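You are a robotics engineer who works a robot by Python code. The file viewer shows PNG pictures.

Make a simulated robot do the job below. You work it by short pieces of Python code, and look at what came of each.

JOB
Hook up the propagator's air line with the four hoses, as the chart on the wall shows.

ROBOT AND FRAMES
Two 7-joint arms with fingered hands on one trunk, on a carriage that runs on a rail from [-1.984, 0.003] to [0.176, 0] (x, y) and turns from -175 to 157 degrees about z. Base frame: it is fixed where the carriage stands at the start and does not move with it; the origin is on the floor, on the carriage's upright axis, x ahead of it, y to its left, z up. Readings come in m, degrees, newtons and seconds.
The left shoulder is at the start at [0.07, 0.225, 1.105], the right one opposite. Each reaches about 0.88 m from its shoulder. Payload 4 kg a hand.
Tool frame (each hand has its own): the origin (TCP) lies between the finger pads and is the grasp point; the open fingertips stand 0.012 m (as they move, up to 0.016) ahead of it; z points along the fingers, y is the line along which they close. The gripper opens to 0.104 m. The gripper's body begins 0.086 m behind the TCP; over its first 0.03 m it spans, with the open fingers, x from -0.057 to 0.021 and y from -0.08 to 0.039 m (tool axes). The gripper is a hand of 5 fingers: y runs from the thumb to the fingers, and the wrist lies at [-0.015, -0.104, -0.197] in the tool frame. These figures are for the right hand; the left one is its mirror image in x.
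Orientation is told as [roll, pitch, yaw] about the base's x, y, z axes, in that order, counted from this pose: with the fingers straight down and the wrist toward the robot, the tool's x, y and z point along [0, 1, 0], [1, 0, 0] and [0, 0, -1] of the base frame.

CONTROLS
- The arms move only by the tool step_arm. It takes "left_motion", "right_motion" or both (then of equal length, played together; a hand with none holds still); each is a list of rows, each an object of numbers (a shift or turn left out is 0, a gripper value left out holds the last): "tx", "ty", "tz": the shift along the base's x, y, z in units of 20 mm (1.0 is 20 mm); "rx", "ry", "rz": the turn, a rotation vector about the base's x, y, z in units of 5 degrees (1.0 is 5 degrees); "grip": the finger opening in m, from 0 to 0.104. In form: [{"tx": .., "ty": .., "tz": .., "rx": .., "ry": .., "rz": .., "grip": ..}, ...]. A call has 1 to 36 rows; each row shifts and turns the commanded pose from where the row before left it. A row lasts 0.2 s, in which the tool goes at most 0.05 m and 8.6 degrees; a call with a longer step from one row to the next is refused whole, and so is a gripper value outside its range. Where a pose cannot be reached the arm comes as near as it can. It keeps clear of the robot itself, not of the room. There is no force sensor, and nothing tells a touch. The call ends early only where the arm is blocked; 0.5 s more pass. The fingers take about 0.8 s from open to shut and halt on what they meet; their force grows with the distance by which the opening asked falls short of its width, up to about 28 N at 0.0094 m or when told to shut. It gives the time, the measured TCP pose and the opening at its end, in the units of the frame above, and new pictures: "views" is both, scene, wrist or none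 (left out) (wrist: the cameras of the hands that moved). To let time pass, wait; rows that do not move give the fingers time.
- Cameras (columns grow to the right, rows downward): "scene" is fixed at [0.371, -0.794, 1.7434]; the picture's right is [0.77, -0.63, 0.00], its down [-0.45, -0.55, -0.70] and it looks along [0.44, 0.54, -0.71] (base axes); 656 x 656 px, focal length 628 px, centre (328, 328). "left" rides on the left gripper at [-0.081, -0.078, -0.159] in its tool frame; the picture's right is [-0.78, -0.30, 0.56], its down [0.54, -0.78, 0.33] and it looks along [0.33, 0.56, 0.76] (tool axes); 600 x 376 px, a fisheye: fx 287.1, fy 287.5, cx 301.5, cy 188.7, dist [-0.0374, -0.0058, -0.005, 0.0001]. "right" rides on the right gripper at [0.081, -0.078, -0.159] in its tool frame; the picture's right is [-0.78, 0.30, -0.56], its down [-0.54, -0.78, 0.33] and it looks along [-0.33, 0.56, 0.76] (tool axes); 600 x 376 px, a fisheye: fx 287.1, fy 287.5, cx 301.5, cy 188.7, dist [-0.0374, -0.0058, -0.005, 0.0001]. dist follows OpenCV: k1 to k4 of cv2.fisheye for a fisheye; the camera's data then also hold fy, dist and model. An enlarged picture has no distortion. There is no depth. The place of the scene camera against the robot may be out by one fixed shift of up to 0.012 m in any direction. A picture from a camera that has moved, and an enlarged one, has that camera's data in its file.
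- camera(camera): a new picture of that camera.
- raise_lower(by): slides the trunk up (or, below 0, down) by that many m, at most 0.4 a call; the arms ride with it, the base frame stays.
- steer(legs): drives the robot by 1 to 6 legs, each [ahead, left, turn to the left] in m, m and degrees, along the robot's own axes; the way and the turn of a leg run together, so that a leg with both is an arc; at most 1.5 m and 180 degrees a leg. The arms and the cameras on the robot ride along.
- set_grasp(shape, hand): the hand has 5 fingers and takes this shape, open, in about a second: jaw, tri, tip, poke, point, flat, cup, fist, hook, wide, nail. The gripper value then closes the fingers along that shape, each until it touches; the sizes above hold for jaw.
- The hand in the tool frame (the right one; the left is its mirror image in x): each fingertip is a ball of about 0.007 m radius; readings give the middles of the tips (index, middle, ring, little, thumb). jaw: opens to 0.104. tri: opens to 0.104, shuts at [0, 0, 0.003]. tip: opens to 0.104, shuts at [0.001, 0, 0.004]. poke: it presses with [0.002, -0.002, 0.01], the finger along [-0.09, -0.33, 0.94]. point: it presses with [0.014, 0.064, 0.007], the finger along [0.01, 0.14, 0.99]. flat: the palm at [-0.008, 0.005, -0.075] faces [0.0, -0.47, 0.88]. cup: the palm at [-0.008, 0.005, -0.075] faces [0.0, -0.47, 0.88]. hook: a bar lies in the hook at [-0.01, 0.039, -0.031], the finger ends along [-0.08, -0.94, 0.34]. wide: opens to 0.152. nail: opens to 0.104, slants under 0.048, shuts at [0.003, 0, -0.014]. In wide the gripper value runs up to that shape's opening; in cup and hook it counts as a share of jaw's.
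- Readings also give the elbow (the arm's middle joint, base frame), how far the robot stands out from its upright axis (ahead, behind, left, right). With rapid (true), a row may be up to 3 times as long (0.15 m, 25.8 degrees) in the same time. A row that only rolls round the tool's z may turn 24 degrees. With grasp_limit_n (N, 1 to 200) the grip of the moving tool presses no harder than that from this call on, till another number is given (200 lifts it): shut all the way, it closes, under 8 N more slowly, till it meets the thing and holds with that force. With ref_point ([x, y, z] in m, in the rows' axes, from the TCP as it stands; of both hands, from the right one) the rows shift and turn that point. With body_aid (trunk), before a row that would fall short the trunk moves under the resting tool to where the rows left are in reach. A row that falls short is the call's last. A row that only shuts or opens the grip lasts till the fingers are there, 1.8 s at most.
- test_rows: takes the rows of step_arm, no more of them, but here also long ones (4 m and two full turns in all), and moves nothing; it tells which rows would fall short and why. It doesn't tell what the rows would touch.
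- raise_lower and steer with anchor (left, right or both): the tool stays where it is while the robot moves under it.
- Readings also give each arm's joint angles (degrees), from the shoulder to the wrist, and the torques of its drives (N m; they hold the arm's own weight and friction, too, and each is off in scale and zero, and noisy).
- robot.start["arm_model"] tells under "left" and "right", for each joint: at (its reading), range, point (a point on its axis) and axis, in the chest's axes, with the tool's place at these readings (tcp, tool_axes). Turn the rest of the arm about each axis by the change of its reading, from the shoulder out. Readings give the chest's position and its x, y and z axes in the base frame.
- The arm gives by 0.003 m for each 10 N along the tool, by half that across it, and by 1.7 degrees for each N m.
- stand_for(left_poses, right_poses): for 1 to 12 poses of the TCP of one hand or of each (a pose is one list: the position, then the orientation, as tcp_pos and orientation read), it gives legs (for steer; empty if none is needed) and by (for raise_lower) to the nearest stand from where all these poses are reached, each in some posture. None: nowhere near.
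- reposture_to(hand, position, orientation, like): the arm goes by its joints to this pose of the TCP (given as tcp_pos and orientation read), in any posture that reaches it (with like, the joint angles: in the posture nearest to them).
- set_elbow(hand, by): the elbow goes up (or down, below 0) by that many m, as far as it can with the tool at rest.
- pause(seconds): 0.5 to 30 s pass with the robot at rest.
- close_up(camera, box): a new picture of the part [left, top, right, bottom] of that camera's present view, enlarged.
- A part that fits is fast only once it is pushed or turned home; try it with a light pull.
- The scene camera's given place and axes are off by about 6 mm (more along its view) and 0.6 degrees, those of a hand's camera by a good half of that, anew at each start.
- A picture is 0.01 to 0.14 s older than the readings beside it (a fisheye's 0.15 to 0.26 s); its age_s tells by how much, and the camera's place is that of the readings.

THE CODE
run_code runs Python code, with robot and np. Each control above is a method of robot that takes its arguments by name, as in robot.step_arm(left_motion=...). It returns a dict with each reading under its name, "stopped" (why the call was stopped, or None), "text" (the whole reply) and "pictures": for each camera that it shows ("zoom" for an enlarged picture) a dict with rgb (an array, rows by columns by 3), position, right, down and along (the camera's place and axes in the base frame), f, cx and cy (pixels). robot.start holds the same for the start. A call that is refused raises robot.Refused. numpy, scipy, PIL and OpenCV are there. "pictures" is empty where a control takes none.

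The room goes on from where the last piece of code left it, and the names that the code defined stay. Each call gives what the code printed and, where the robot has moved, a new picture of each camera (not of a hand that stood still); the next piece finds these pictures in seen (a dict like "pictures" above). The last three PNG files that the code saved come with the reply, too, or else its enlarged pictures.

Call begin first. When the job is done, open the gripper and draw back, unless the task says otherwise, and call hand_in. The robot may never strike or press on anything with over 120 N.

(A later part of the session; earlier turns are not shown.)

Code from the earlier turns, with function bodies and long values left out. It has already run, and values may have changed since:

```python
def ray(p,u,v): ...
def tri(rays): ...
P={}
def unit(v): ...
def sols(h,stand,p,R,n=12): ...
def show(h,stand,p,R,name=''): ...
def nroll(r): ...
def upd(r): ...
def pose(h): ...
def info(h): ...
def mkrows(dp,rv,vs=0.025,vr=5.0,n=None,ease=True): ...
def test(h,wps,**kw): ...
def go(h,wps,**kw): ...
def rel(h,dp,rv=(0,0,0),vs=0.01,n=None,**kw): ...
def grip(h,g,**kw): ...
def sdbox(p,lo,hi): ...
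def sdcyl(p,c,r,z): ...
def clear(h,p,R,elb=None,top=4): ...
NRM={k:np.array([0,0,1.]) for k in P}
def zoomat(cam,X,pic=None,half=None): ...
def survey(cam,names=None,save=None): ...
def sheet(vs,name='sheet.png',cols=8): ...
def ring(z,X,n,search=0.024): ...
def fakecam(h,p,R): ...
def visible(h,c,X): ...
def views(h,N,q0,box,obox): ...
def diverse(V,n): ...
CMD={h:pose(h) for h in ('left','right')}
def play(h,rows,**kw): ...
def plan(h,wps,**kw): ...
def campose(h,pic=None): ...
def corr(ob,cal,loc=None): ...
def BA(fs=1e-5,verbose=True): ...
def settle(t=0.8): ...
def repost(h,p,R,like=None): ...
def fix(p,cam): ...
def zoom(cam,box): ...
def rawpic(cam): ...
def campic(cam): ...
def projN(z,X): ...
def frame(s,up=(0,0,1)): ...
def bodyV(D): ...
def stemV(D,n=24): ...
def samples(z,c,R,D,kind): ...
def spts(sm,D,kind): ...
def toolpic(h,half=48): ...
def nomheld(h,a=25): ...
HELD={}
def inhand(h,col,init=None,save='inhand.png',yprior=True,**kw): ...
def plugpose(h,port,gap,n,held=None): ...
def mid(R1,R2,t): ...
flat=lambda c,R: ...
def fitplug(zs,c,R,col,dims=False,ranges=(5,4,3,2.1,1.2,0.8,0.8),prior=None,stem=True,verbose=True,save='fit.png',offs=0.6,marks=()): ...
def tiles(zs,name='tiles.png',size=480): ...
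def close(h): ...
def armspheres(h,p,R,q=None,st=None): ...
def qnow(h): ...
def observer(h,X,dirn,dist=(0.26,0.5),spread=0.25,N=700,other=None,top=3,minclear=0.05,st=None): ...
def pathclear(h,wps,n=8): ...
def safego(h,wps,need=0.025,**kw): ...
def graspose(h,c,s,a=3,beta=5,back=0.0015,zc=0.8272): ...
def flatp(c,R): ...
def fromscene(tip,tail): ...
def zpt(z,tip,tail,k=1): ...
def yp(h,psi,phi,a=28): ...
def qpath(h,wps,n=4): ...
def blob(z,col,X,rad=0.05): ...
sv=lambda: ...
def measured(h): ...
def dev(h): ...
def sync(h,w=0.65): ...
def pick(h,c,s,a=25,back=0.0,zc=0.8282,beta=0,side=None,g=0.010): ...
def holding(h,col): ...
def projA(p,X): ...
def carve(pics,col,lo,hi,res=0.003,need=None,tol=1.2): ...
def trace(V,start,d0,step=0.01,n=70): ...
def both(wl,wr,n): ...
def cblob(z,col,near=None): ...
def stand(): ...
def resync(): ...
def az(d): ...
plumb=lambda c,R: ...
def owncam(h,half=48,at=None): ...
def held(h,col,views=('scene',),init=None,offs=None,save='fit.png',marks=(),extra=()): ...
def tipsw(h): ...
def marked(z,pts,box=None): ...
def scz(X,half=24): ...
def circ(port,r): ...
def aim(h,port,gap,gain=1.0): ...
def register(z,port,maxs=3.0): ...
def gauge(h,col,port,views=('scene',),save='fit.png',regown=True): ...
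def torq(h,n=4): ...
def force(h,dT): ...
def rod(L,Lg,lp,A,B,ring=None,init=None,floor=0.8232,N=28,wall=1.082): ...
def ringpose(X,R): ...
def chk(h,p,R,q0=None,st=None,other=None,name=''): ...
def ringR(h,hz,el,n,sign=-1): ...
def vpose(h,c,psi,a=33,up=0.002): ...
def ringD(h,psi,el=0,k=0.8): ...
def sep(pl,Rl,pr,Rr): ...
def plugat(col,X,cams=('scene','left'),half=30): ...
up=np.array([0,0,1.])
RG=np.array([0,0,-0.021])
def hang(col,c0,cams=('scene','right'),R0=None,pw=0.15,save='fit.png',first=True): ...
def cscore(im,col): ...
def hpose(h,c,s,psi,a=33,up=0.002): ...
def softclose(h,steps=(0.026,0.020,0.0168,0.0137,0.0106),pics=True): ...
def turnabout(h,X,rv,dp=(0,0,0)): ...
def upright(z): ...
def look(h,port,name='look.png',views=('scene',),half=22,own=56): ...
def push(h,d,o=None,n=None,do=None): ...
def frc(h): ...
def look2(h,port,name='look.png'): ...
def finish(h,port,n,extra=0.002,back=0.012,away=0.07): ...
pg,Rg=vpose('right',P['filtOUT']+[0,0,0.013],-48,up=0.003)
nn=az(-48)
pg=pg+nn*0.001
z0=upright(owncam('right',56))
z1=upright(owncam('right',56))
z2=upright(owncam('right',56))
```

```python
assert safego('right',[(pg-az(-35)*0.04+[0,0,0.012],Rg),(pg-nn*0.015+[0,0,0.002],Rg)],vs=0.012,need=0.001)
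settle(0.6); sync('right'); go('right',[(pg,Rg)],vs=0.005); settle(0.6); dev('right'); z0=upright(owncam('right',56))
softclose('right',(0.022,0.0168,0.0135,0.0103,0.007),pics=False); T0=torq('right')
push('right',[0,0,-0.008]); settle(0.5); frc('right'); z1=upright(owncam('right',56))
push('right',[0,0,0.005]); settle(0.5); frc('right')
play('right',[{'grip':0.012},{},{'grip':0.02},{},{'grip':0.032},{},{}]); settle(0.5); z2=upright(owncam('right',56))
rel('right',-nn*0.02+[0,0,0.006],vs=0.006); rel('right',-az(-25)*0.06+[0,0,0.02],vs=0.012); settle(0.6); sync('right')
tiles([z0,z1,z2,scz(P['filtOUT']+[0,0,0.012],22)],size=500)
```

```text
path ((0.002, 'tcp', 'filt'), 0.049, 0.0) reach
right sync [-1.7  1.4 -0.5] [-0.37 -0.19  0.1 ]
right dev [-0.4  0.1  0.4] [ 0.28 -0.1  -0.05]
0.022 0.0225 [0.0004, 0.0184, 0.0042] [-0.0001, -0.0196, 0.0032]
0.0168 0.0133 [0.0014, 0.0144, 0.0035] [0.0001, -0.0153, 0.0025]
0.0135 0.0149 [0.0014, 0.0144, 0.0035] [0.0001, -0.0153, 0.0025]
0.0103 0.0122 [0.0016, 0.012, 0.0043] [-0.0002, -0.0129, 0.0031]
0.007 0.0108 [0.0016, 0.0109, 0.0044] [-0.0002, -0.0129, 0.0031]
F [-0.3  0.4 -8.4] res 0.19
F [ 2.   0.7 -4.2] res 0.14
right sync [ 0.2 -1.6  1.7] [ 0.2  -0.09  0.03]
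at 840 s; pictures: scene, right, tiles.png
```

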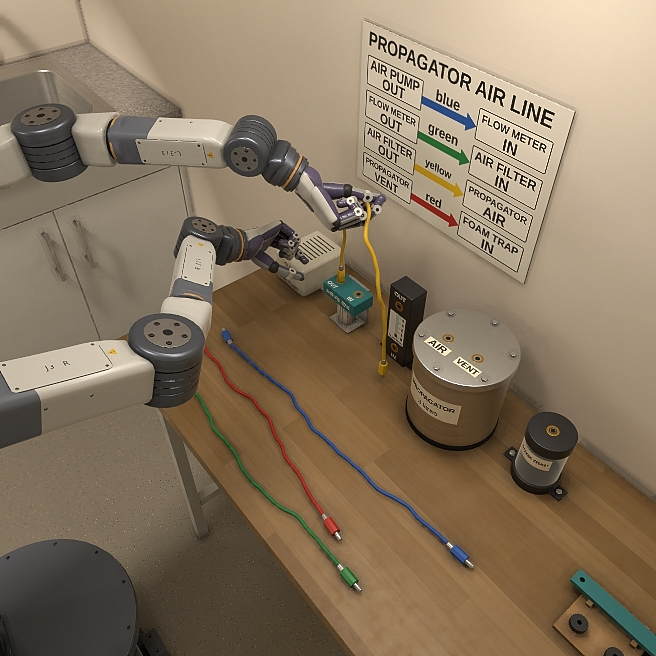

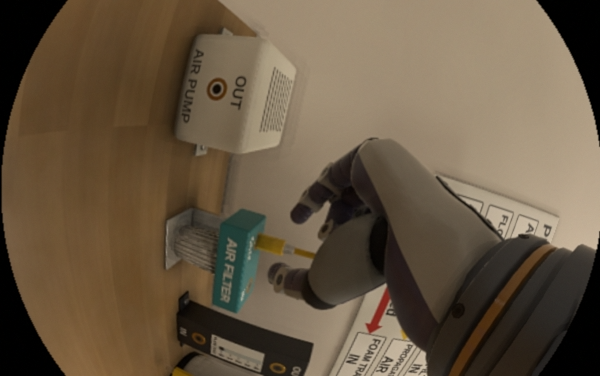

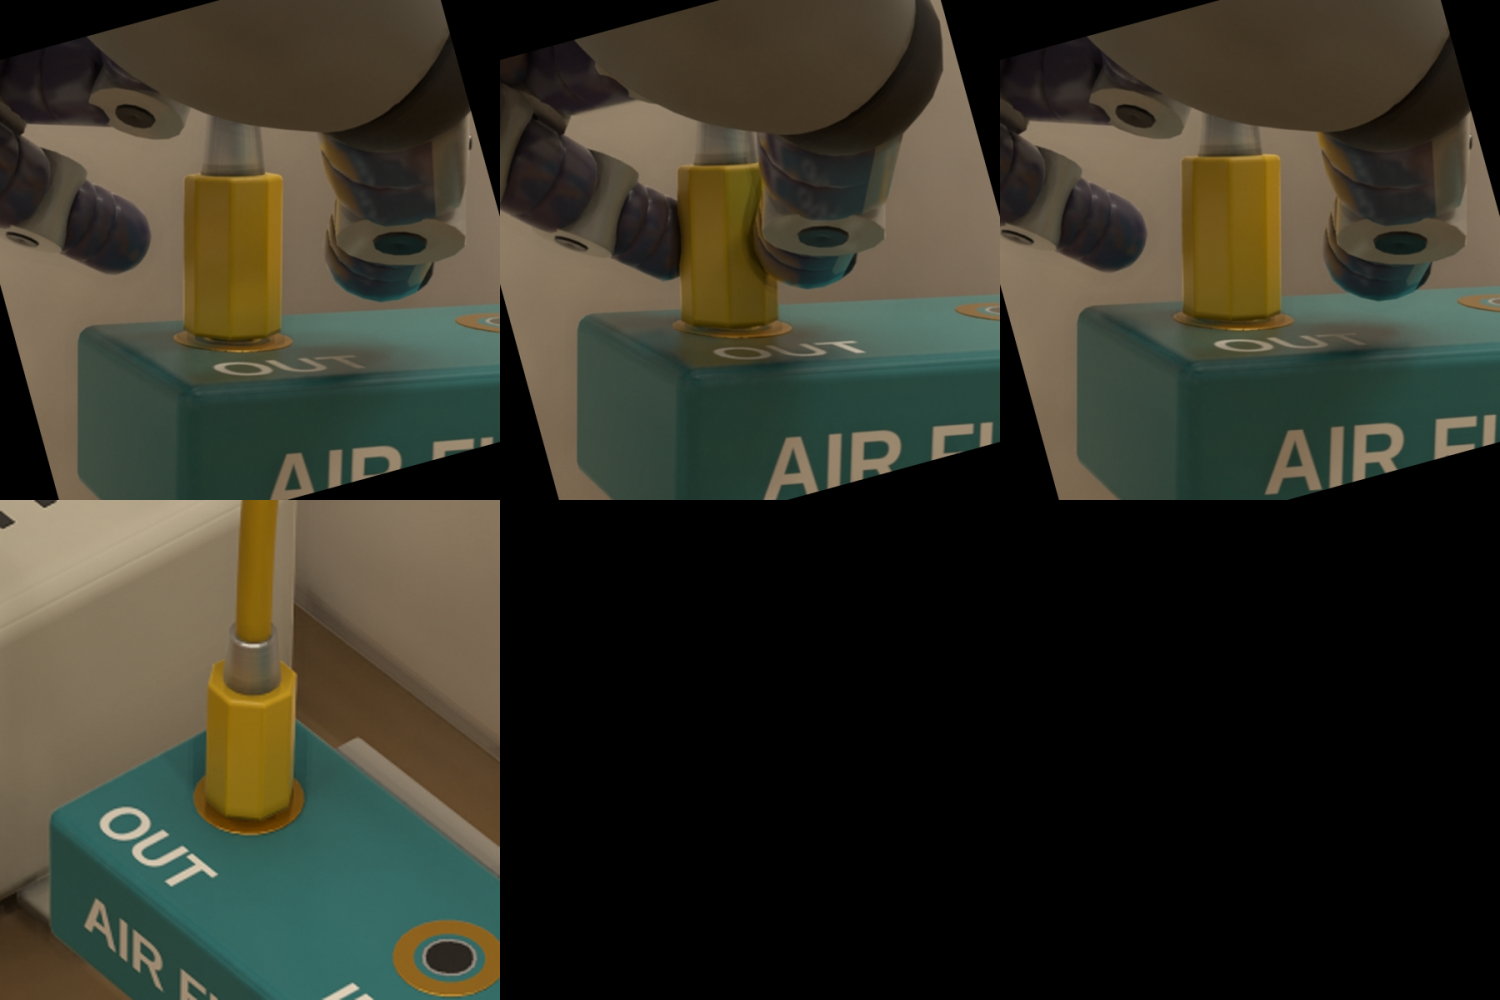

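```python
pics=[campic('scene'),campic('left')]
c2,e2=tri([ray(pics[0],382,367),ray(pics[1],258,23)]); print(c2,e2)
Xl=CMD['left'][0]+CMD['left'][1]@RG; print('ring',Xl)
A0=P['filtOUT']+up*0.035
X=None
for c in (c2,(0.885,-0.33,0.93),(0.87,-0.36,0.99),(0.89,-0.375,1.055),(0.93,-0.38,1.06),P['AIR']+up*0.04,P['AIR']+up*0.0125):
    B0=np.array(c)+up*0.0225
    X,M=rod(0.56,0.12,0.08,(A0,up),(B0,up),ring=(0.24,Xl),init=[A0,A0+up*0.15,Xl,(Xl+B0)/2+[0,-0.05,0.1],B0] if X is None else X)
    print(np.round(c,3),M,'crown',np.round(X[X[:,2].argmax()],3))
```

```text
[ 0.9315 -0.2696  0.8603] [0.001237184458950177, 0.0012371844589498852]
ring [ 0.9626 -0.1686  1.1555]
[ 0.931 -0.27   0.86 ] [array([ 3.9, -1.3,  0. ]), array([-0.2,  0. ,  0. ])] crown [ 0.963 -0.169  1.155]
[ 0.885 -0.33   0.93 ] [array([ 2.6, -0.3,  0. ]), array([-1. ,  1.1,  0. ])] crown [ 0.948 -0.205  1.162]
[ 0.87 -0.36  0.99] [array([ 1.8, -0. ,  0. ]), array([-1.9,  1.5,  0. ])] crown [ 0.933 -0.239  1.176]
[ 0.89  -0.375  1.055] [array([ 0.6, -0.1,  0. ]), array([-1.9,  0.8,  0. ])] crown [ 0.922 -0.287  1.208]
[ 0.93 -0.38  1.06] [array([ 0.3, -0.5,  0. ]), array([-1.4, -0.6,  0. ])] crown [ 0.938 -0.289  1.214]
[ 0.969 -0.377  1.041] [array([ 0.4, -1.1,  0. ]), array([-0.3, -1.7,  0. ])] crown [ 0.953 -0.275  1.204]
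[ 0.969 -0.377  1.013] [array([ 0.9, -1.5,  0. ]), array([-0.7, -1.5,  0. ])] crown [ 0.955 -0.261  1.189]
at 840 s; pictures: none, as the robot has not moved
```

```python
pg,Rg=vpose('right',c2,-45)
wps=[(np.array([0.83,-0.08,0.96]),mid(CMD['right'][1],Rg,0.5)),(pg-az(-35)*0.09+[0,0,0.04],Rg),(pg-az(-40)*0.045+[0,0,0.003],Rg)]
qpath('right',wps)
assert safego('right',wps,vs=0.02,need=0.015); settle(1.2); sync('right'); info('right')
c2,R2,zs=hang('y',c2,pw=0.3); tiles([upright(z) for z in zs],size=600)
```

```text
q [ 65.  16. -84.  92.   3. -76.  14.] e 0.0000
  q [ 57.  32. -77.  90.  -0. -56.  10.] e 0.0000
  q [ 53.  28. -73.  77.  -3. -45.   7.] e 0.0000
path ((0.033, 'tcp', 'table'), 0.067, 0.0) reach
right sync [-0.7 -0.1 -0.6] [ 0.04 -0.11 -0.12]
right [0.8952, -0.2397, 0.8665] [-57.1, -0.1, 44.9] open 0.032 q [65.9, 29.1, -93.7, 76.6, -0.5, -45.6, 24.0] elb [0.4908, -0.4042, 1.0987] chest [0.1748, 0.0, 1.2258] -5.3
blob [ 0.9338 -0.2712  0.8578] [0.0027 0.0027]
plug y c [ 0.9343 -0.2715  0.8601] s [ 0.0101  0.0008 -0.9999] up [0.9196 0.3927 0.0096] n 157 med 0.11 off [[0.0, 0.2], [0.5, -0.2]] 
flat azimuth 23.1
at 846 s; pictures: scene, right, fit.png, tiles.png
```

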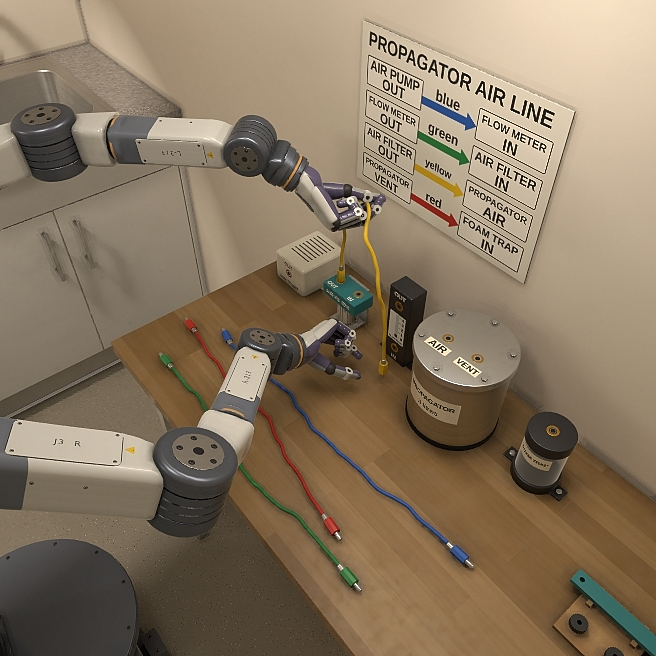

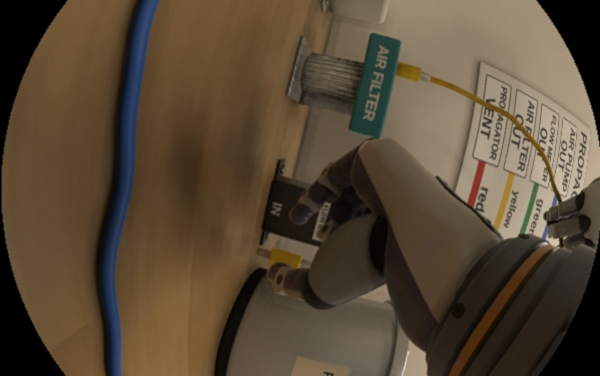

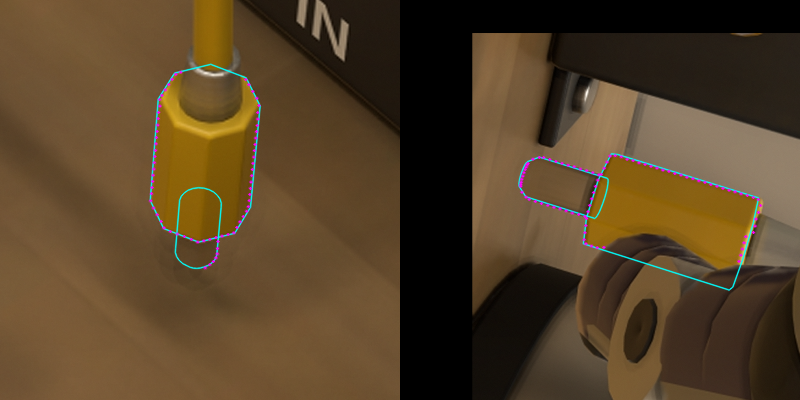

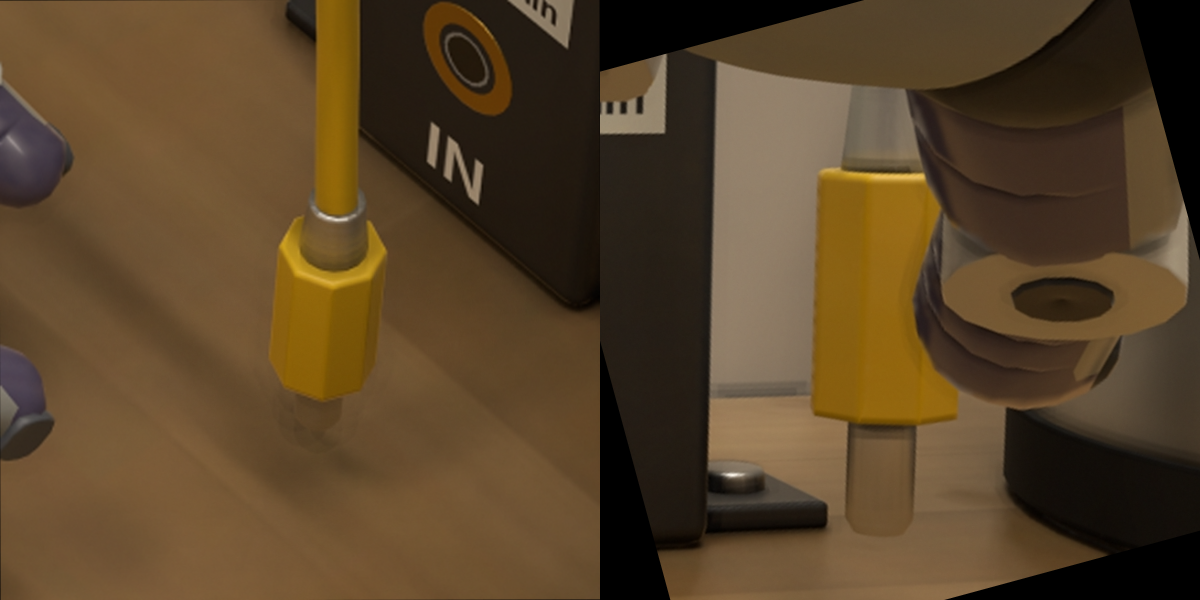

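```python
psi=-66; nn=az(psi); pg,Rg=vpose('right',c2,psi,up=0.0025); pg=pg+nn*0.0008
chk('right',pg,Rg,name='grip'); chk('right',*vpose('right',P['AIR']+up*0.0125,-62),name='AIR')
wps=[(pg-nn*0.04,Rg),(pg-nn*0.014,Rg)]; qpath('right',wps)
assert safego('right',wps,vs=0.01,vr=3,need=0.008); settle(1.0); sync('right')
c2,R2,zs=hang('y',c2,R0=R2,pw=0.3,first=False)
pg,Rg=vpose('right',c2,psi,up=0.0025); pg=pg+nn*0.0008
go('right',[(pg,Rg)],vs=0.004,vr=2); settle(1.0); dev('right')
HELD['right']=(Rg.T@(c2-pg),Rg.T@R2)
z0=toolpic('right'); zs=softclose('right',(0.026,0.020))
tiles([z0,zs[-1],marked(scz(c2,22),tipsw('right'))],size=450)
```

```text
grip [ 0.934 -0.27   0.865] q [ 62.  16. -81.  55.  -1. -56.  22.] e 0.0000 other 0.129 [(0.021, 'pip1', 'flow'), (0.027, 'pip4', 'flow')]
AIR [ 0.969 -0.375  1.017] q [ 77.  30. -81.  61.  21. -50.   2.] e 0.0000 other 0.062 [(0.011, 'pip1', 'prop'), (0.014, 'thb2', 'prop')]
  q [ 60.  14. -79.  59.  -4. -62.  22.] e 0.0000
  q [ 58.  14. -73.  56.  -6. -58.  18.] e 0.0000
path ((0.027, 'pip1', 'filt'), 0.13, 0.0) reach
right sync [ 0.5 -0.4 -0.9] [ 0.18  0.06 -0.04]
plug y c [ 0.9327 -0.2726  0.8613] s [ 0.0054 -0.0073 -1.    ] up [0.8108 0.5854 0.0001] n 164 med 0.13 off [[0.0, -0.2], [-0.3, 0.2]] 
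flat azimuth 35.8
right dev [ 0.2  1.1 -0.1] [ 0.16  0.07 -0.09]
0.026 0.0268 [-0.0006, 0.0197, 0.004] [0.0009, -0.021, 0.003]
0.02 0.02 [0.0007, 0.0152, 0.0033] [-0.0003, -0.0161, 0.0024]
at 858 s; pictures: scene, right, fit.png, tiles.png
```

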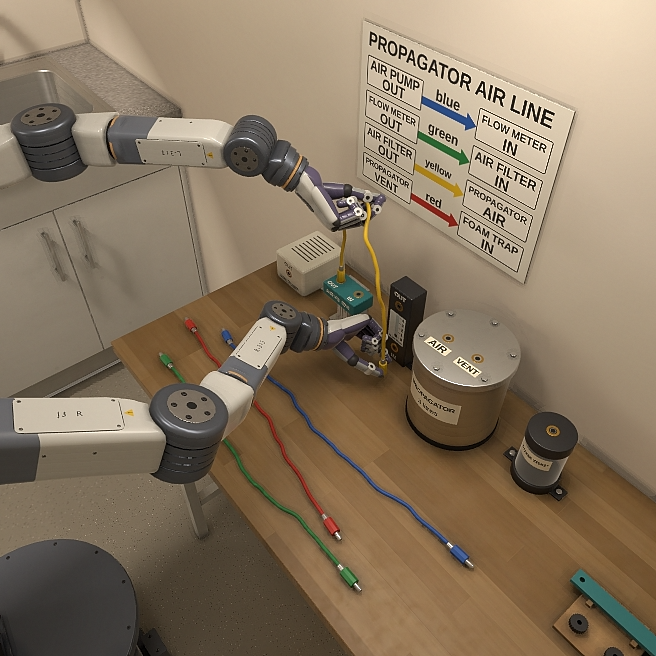

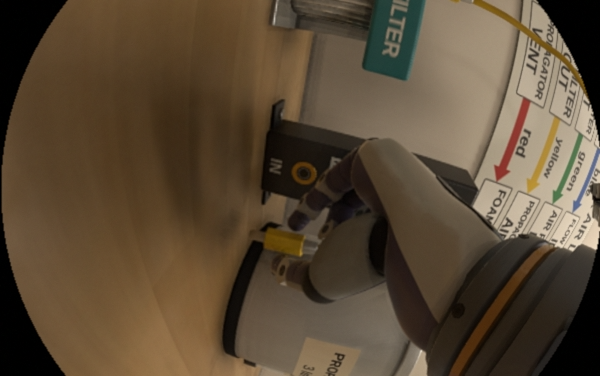

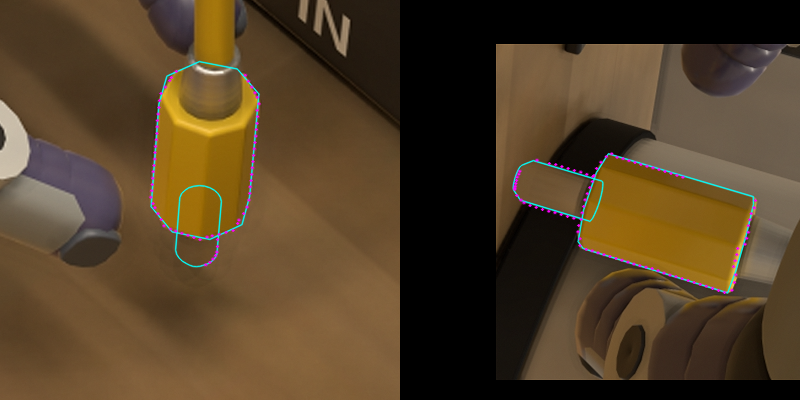

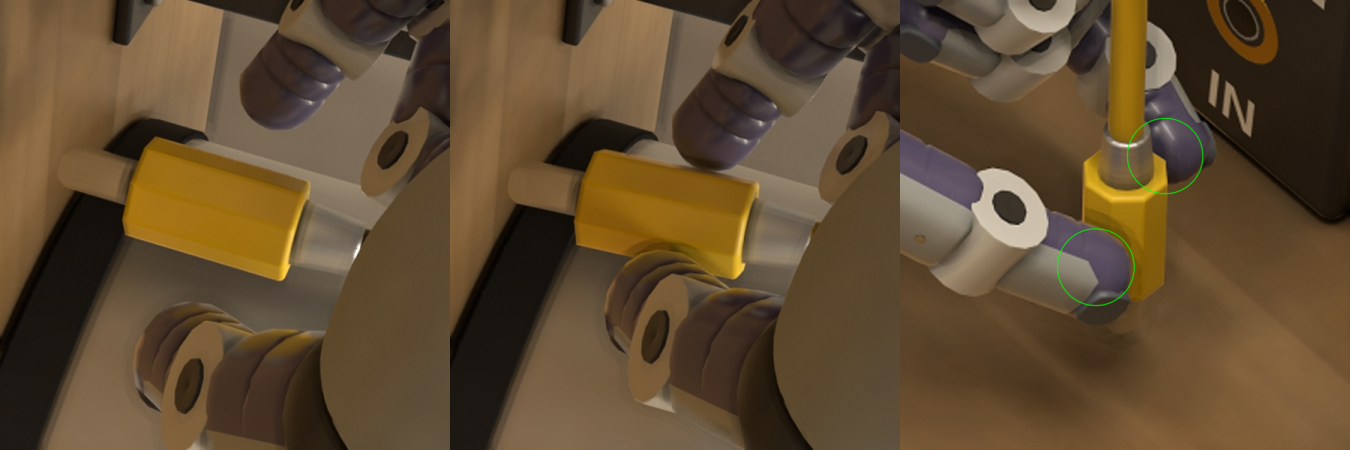

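```python
zs=softclose('right',(0.0168,0.0135,0.0103))
tiles([zs[0],zs[-1],marked(scz(c2,22),tipsw('right'))],size=450)
c,Rr=held('right','y')
```

```text
0.0168 0.015 [0.0003, 0.0153, 0.0037] [0.0004, -0.0166, 0.0034]
0.0135 0.0128 [-0.001, 0.0148, 0.0044] [-0.0001, -0.0157, 0.0028]
0.0103 0.0105 [0.0009, 0.0123, 0.0036] [-0.0006, -0.0138, 0.0032]
plug y c [ 0.933  -0.2723  0.8606] s [-0.0157 -0.0741 -0.9971] up [ 0.6961  0.715  -0.0641] n 139 med 0.10 off [[-0.3, 0.3], [-0.0, -0.1]] 
held c [ 3.9 -0.1  4.1] tilt 36.5 side -2.6 tip [ 0.9326 -0.2743  0.8344]
at 863 s; pictures: scene, right, tiles.png, fit.png
```

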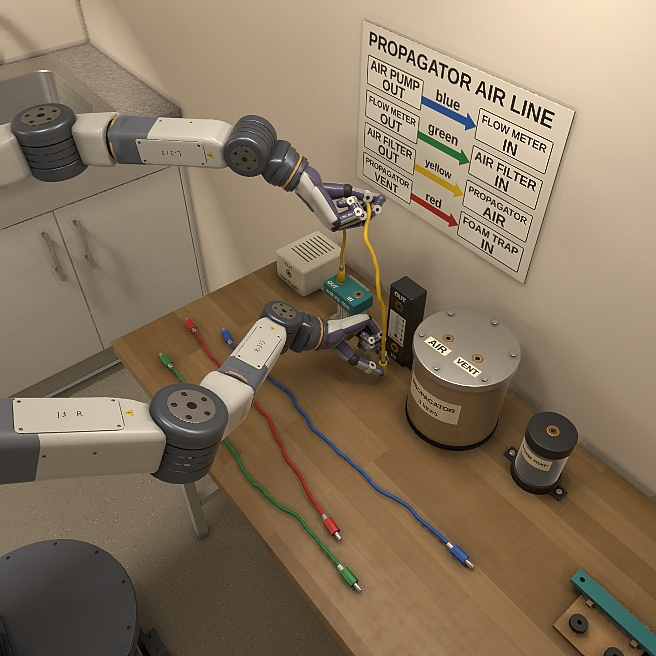

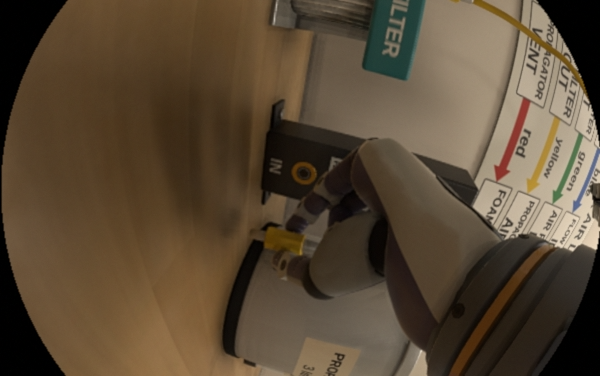

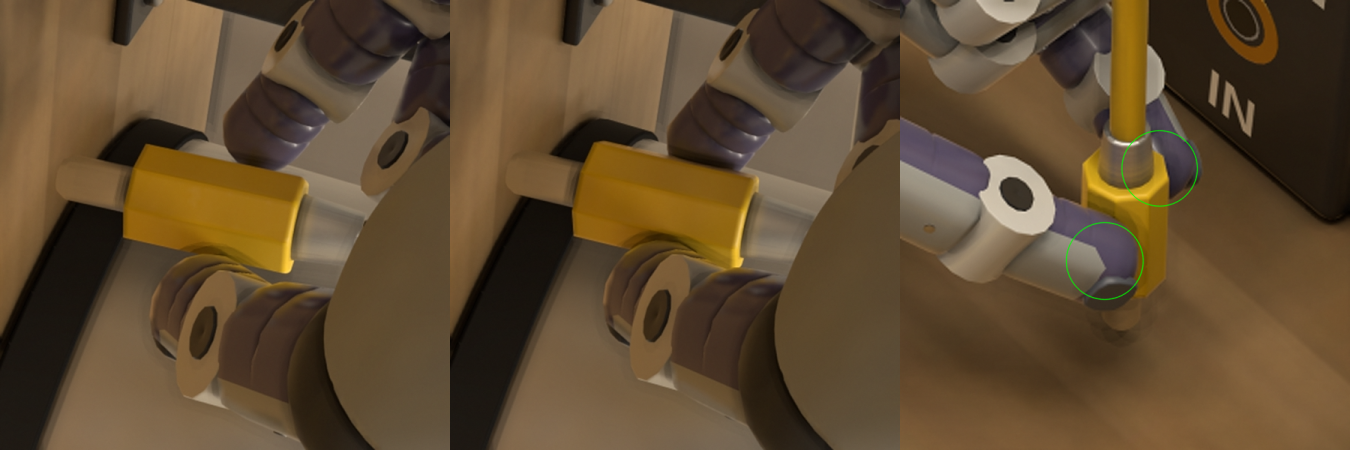

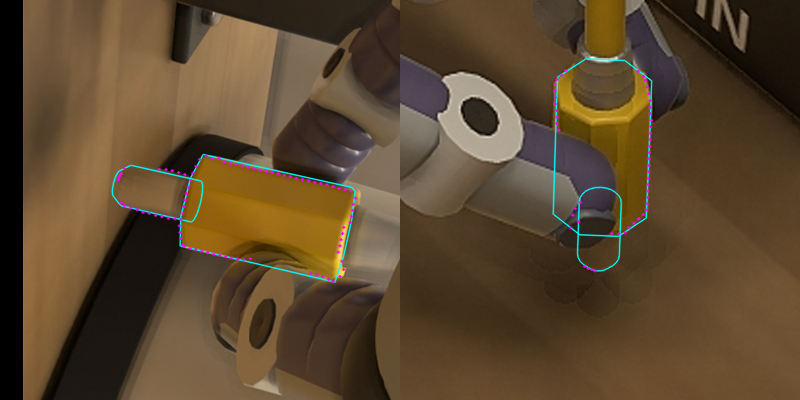

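```python
def atplug(h,c,R): return np.array(c,float)-R@HELD[h][0],R
pt,Rt=plugpose('right','AIR',0.018,az(-62)); R0_=CMD['right'][1]
wps=[atplug('right',(0.895,-0.30,0.90),R0_),atplug('right',(0.86,-0.35,0.99),mid(R0_,Rt,0.5)),atplug('right',(0.88,-0.372,1.055),Rt),(pt,Rt)]
assert safego('right',wps,vs=0.011,vr=3,need=0.012); settle(1.0); sync('right'); info('right')
c,Rr=held('right','Y'); zs=look('right','AIR')
```

```text
path ((0.028, 'pip1', 'flow'), 0.064, 0.0) reach
right sync [-1.   1.5  1.1] [-0.11  0.24 -0.07]
right [0.9677, -0.3751, 1.0513] [-53.5, -2.3, 26.1] open 0.0099 q [82.9, 30.6, -84.6, 62.4, 27.8, -51.2, 3.9] elb [0.5075, -0.4128, 1.1863] chest [0.1745, 0.0001, 1.2196] -5.3
plug Y c [ 0.969  -0.3757  1.045 ] s [ 0.0016  0.0396 -0.9992] up [0.7408 0.6712 0.0278] n 133 med 0.12 off [[-0.3, 0.2], [0.0, -0.1]] 
held c [4.3 0.2 4.5] tilt 34.5 side -1.3 tip [ 0.9691 -0.3747  1.0188]
 reg [ 2.98 -2.71  0.  ]
 reg [-0.04  0.01  0.16]
at 872 s; pictures: scene, right, fit.png, look.png
```

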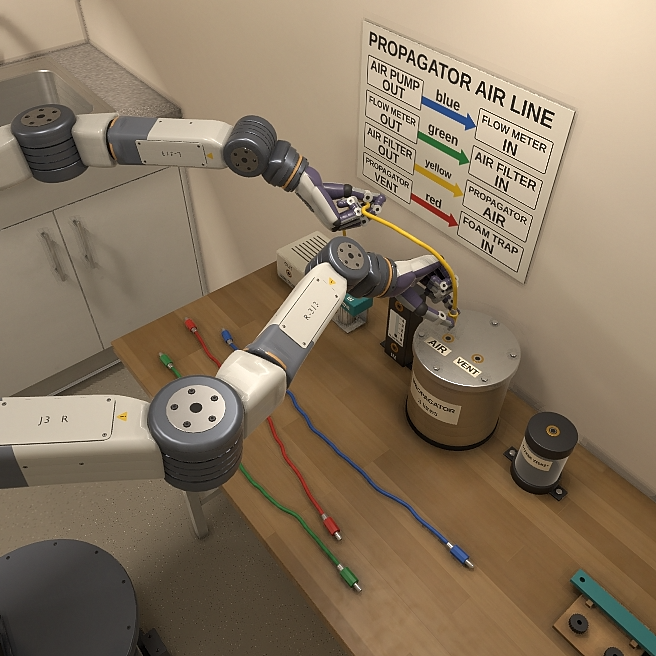

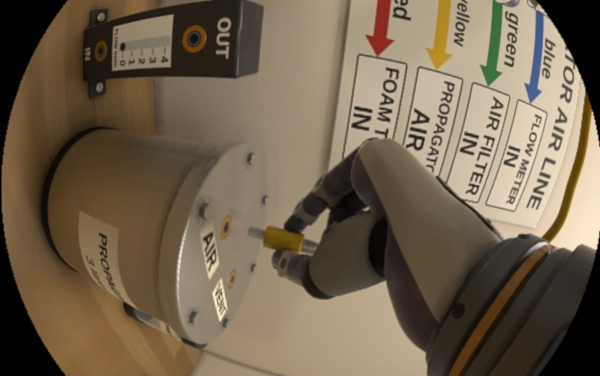

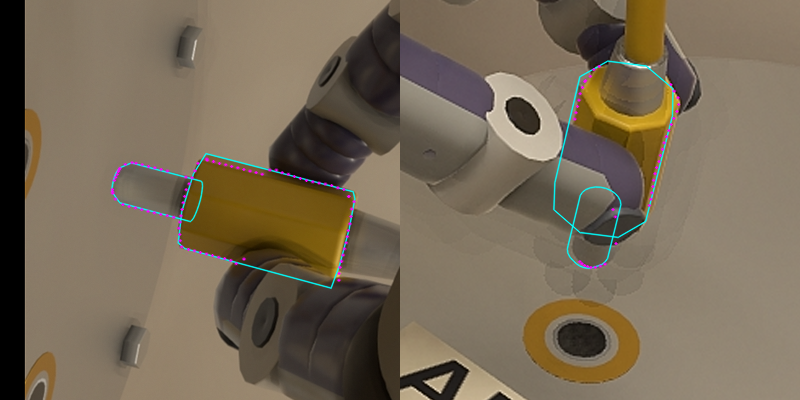

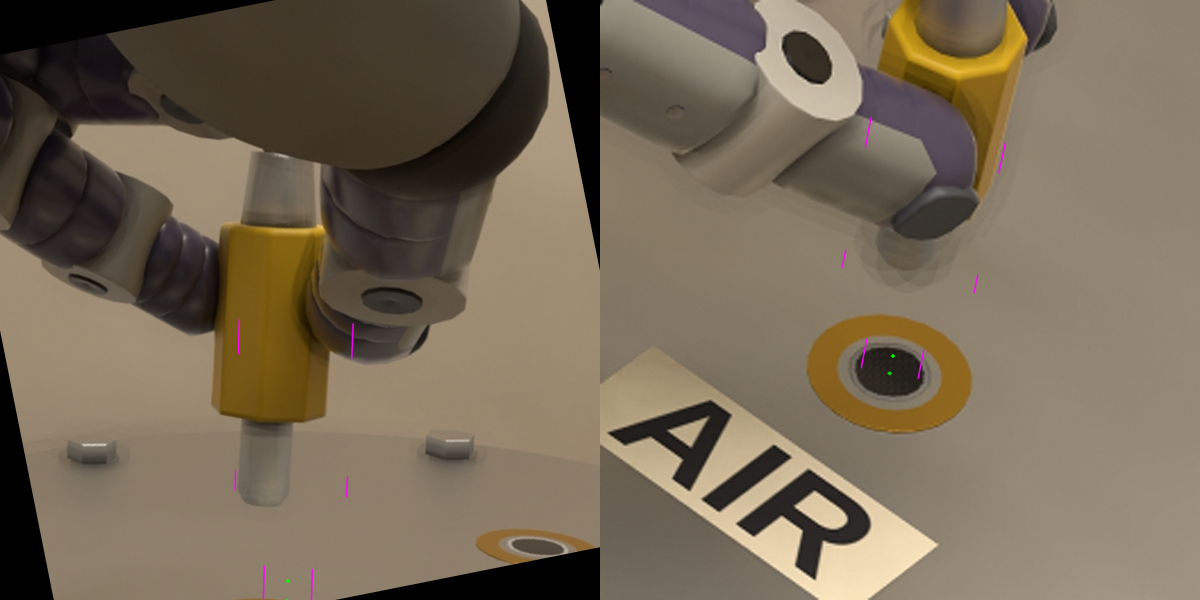

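```python
pt,Rt=aim('right','AIR',0.003,gain=0.8); go('right',[(pt,Rt)],vs=0.003,vr=1); settle(0.8)
zs=look('right','AIR')
```

```text
reg [0.54 0.4  0.16]
 reg [-0.04 -0.04  0.12]
at 875 s; pictures: scene, right, look.png
```

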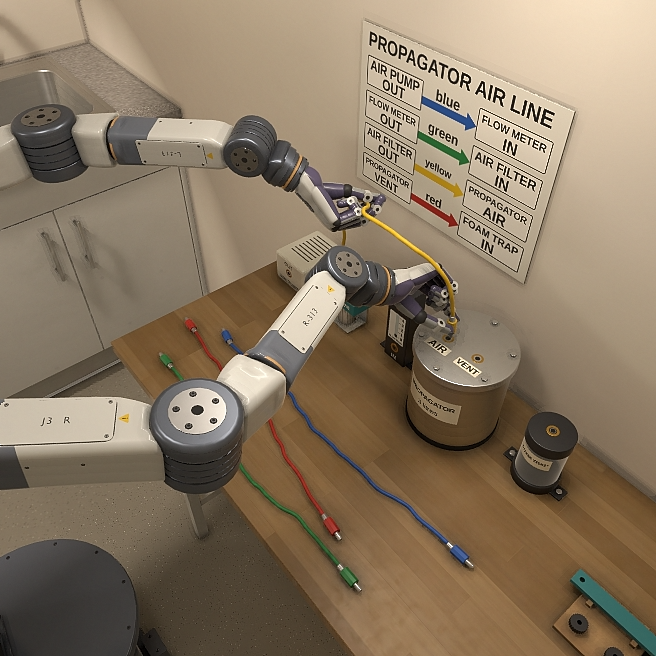

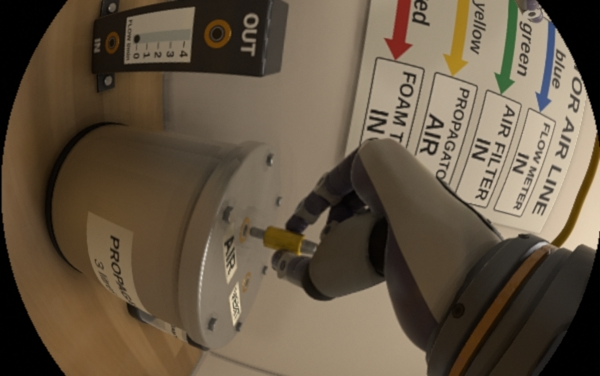

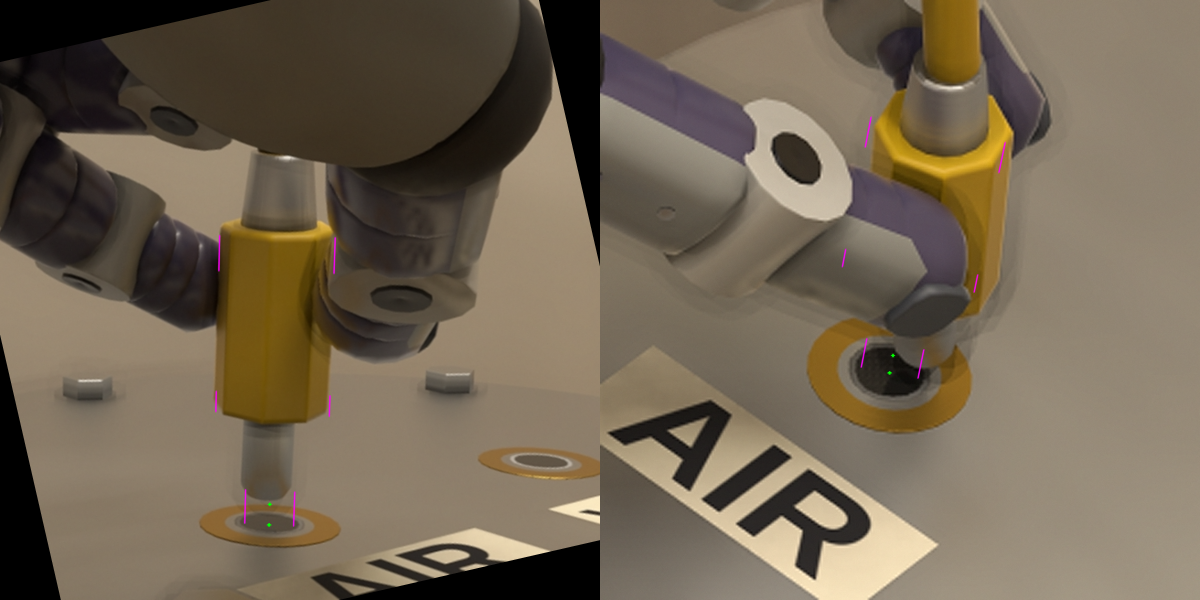

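```python
def fixlat(h,port,zs,tip,top,gap=0.003,fwd=0.0,gain=1.0,ztop=0.038):
    """offsets in px of the 600 px tiles, to the right of the port's axis, at the tip and at the body's rear"""
    n=NRM[port]; E=[];S=[]
    for z in zs:
        e=unit(np.cross(n,P[port]-z['position'])); u0=projN(z,P[port]+n*0.015)*z['k']; u1=projN(z,P[port]+n*0.015+e*0.001)*z['k']; a=unit(np.r_[projN(z,P[port]+n*0.02)*z['k']-u0,0])[:2]
        d=u1-u0; d=d-a*(d@a); sg=np.sign(d[0]) if abs(d[0])>abs(d[1]) else np.sign(d[1])
        E.append(e*sg); S.append(np.linalg.norm(d))
    A=np.array(E+[n]); t=np.linalg.lstsq(A,np.r_[np.array(tip)/S,0],rcond=None)[0]/1000; b=np.linalg.lstsq(A,np.r_[np.array(top)/S,0],rcond=None)[0]/1000
    s=unit(t-b-n*ztop); ax=np.cross(s,-n); print('px/mm',np.round(S,1),'tip',np.round(t*1000,1),'top',np.round(b*1000,1),'lean %.1f'%np.degrees(np.linalg.norm(ax)))
    return turnabout(h,P[port]+n*gap+t,np.degrees(ax)*gain,-t-n*fwd)
pt,Rt=fixlat('right','AIR',zs,(-2,29),(0,6),fwd=0.0005); go('right',[(pt,Rt)],vs=0.002,vr=1.2); settle(0.8)
zs=look('right','AIR')
```

```text
px/mm [7.3 8.6] tip [ 2.9 -2.1  0. ] top [ 0.6 -0.5  0. ] lean 4.3
 reg [0.1  1.25 0.17]
 reg [-0.04 -0.04  0.12]
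at 877 s; pictures: scene, right, look.png
```

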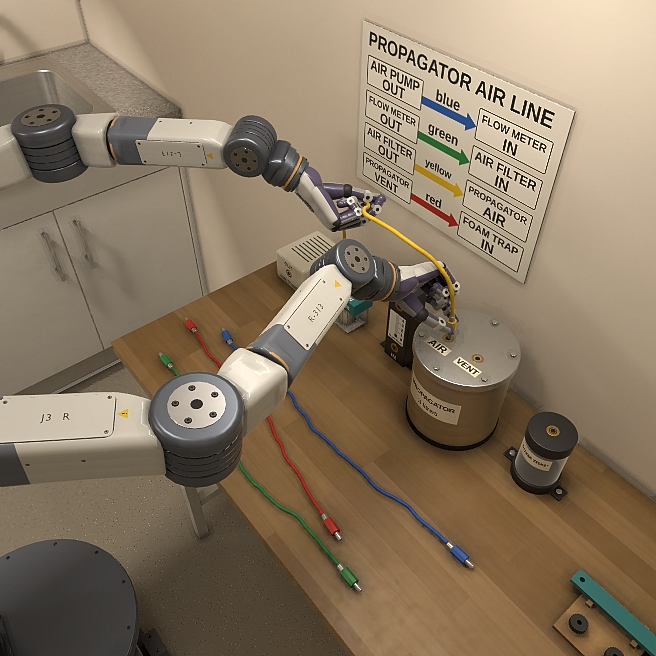

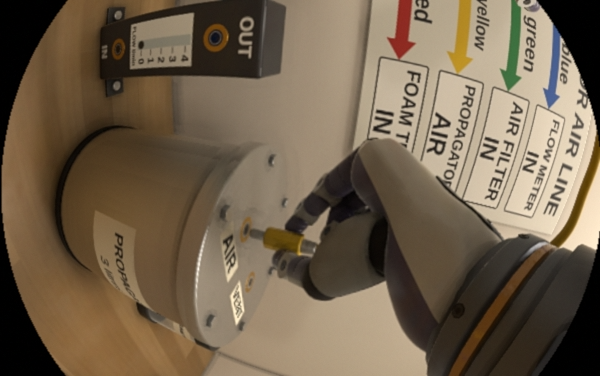

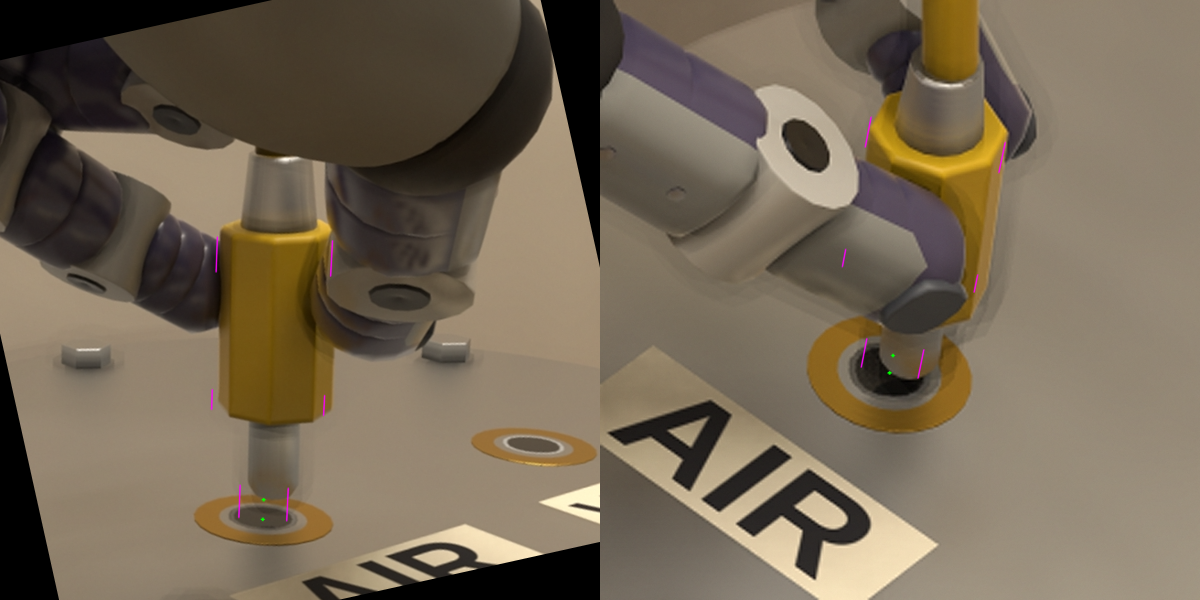

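```python
pt,Rt=fixlat('right','AIR',zs,(9,16),(3,2),fwd=0.001,gain=0.6); pt=pt+[-0.0003,0.0004,0]
both([(CMD['left'][0]+[-0.002,-0.008,-0.002],None)],[(pt,Rt)],[4]); settle(0.6)
zs=look('right','AIR')
```

```text
px/mm [7.2 8.6] tip [ 0.4 -2.   0. ] top [-0.2 -0.4  0. ] lean 2.5
 reg [1.14 0.27 0.16]
 reg [-0.04  0.01  0.13]
at 880 s; pictures: scene, left, look.png
```

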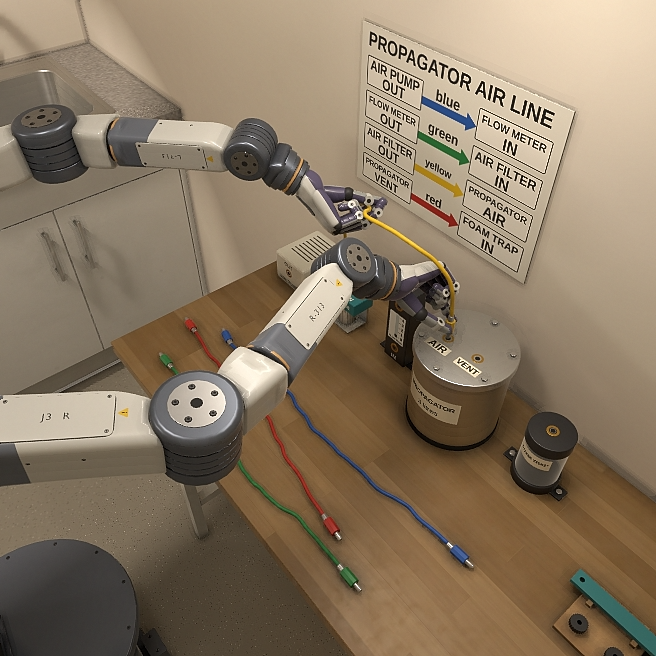

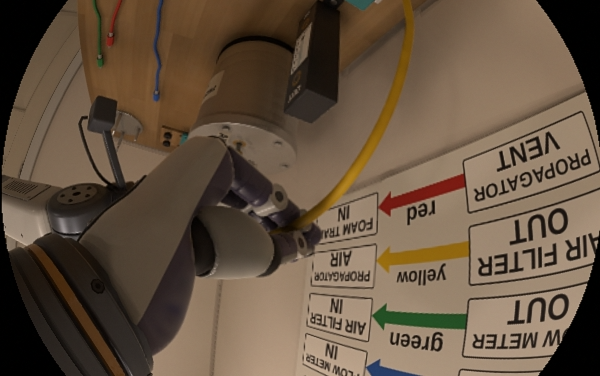

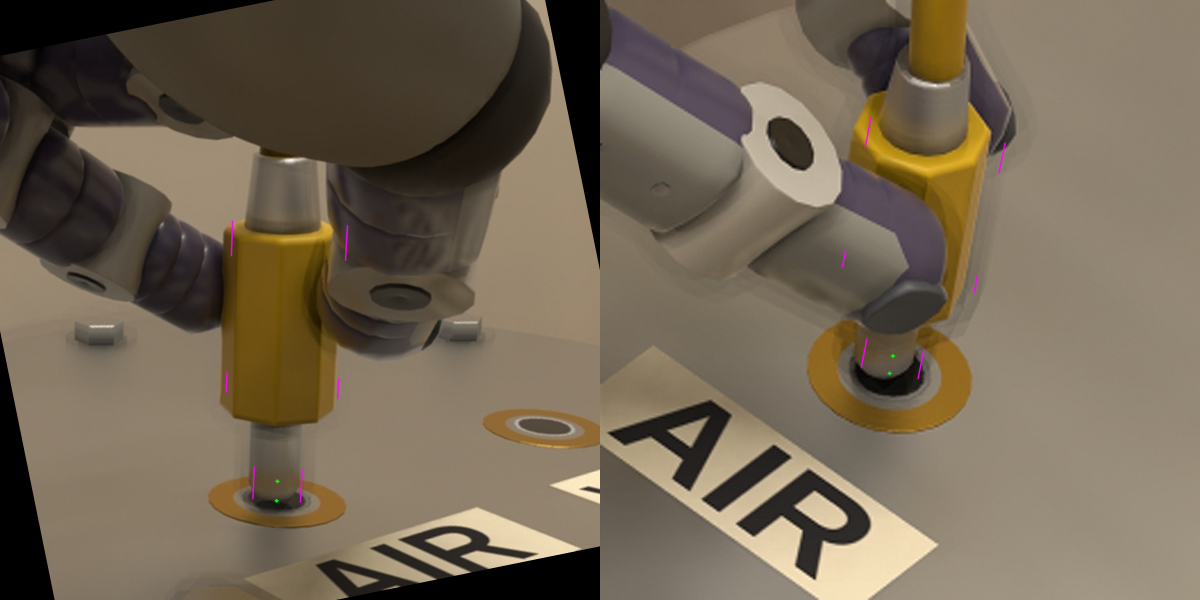

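```python
pt,Rt=fixlat('right','AIR',zs,(-2,-7),(-11,-14),gap=0.001,gain=0.8)
go('right',[(pt,Rt)],vs=0.002); T0=torq('right',2)
push('right',[0,0,-0.005]); settle(0.5); frc('right'); dev('right')
zs=look('right','AIR')
```

```text
px/mm [7.1 8.6] tip [-0.4  0.7  0. ] top [0. 2. 0.] lean 2.1
F [-0.3 -0.2 -0.7] res 0.09
right dev [0.8 1.6 0.7] [-0.05 -0.17 -0.03]
 reg [1.31 0.6  0.15]
 reg [-0.1  -0.1   0.11]
at 886 s; pictures: scene, right, look.png
```

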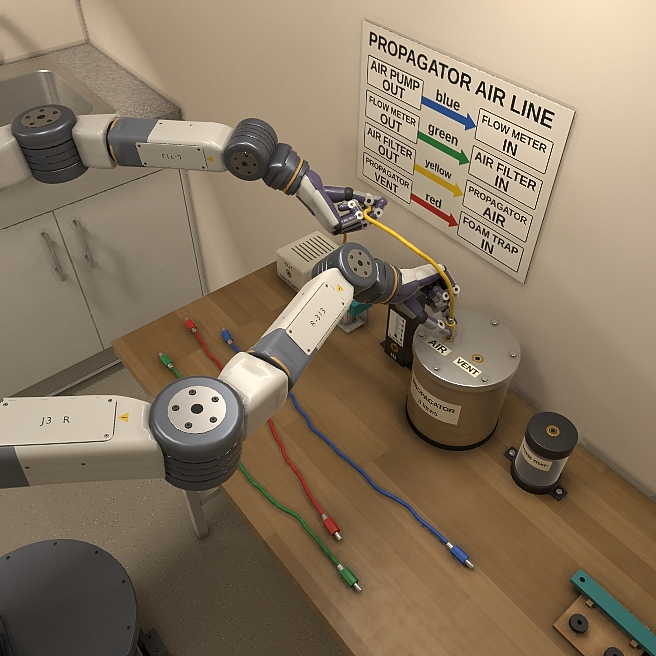

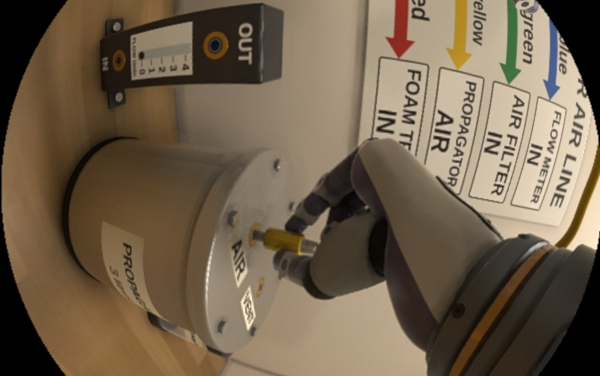

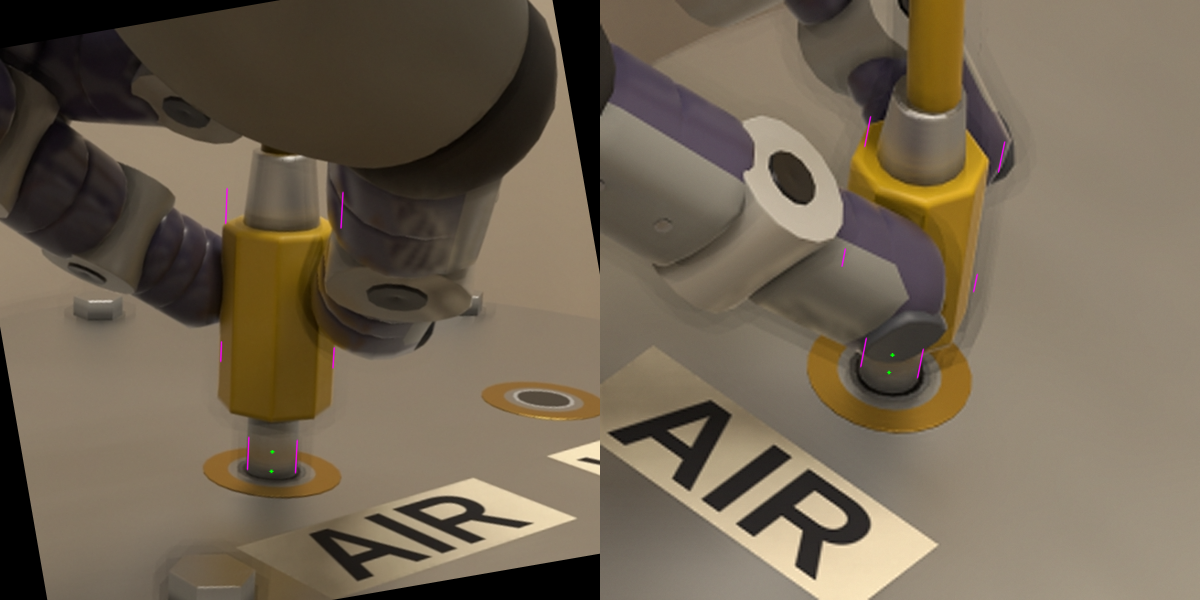

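```python
push('right',[0.0001,-0.0009,-0.002]); play('right',[{'grip':0.007},{},{}]); settle(0.6); T0=torq('right',2)
push('right',[0,0,-0.006]); settle(0.5); frc('right'); look2('right','AIR','look0.png')
push('right',[0,0,-0.006]); settle(0.5); frc('right'); dev('right'); look2('right','AIR')
```

```text
F [-0.8 -0.2 -2.3] res 0.12
F [-1.1 -0.1 -4.9] res 0.14
right dev [-0.6  2.3  3.6] [-0.13 -0.44  0.08]
at 896 s; pictures: scene, right, look0.png, look.png
```

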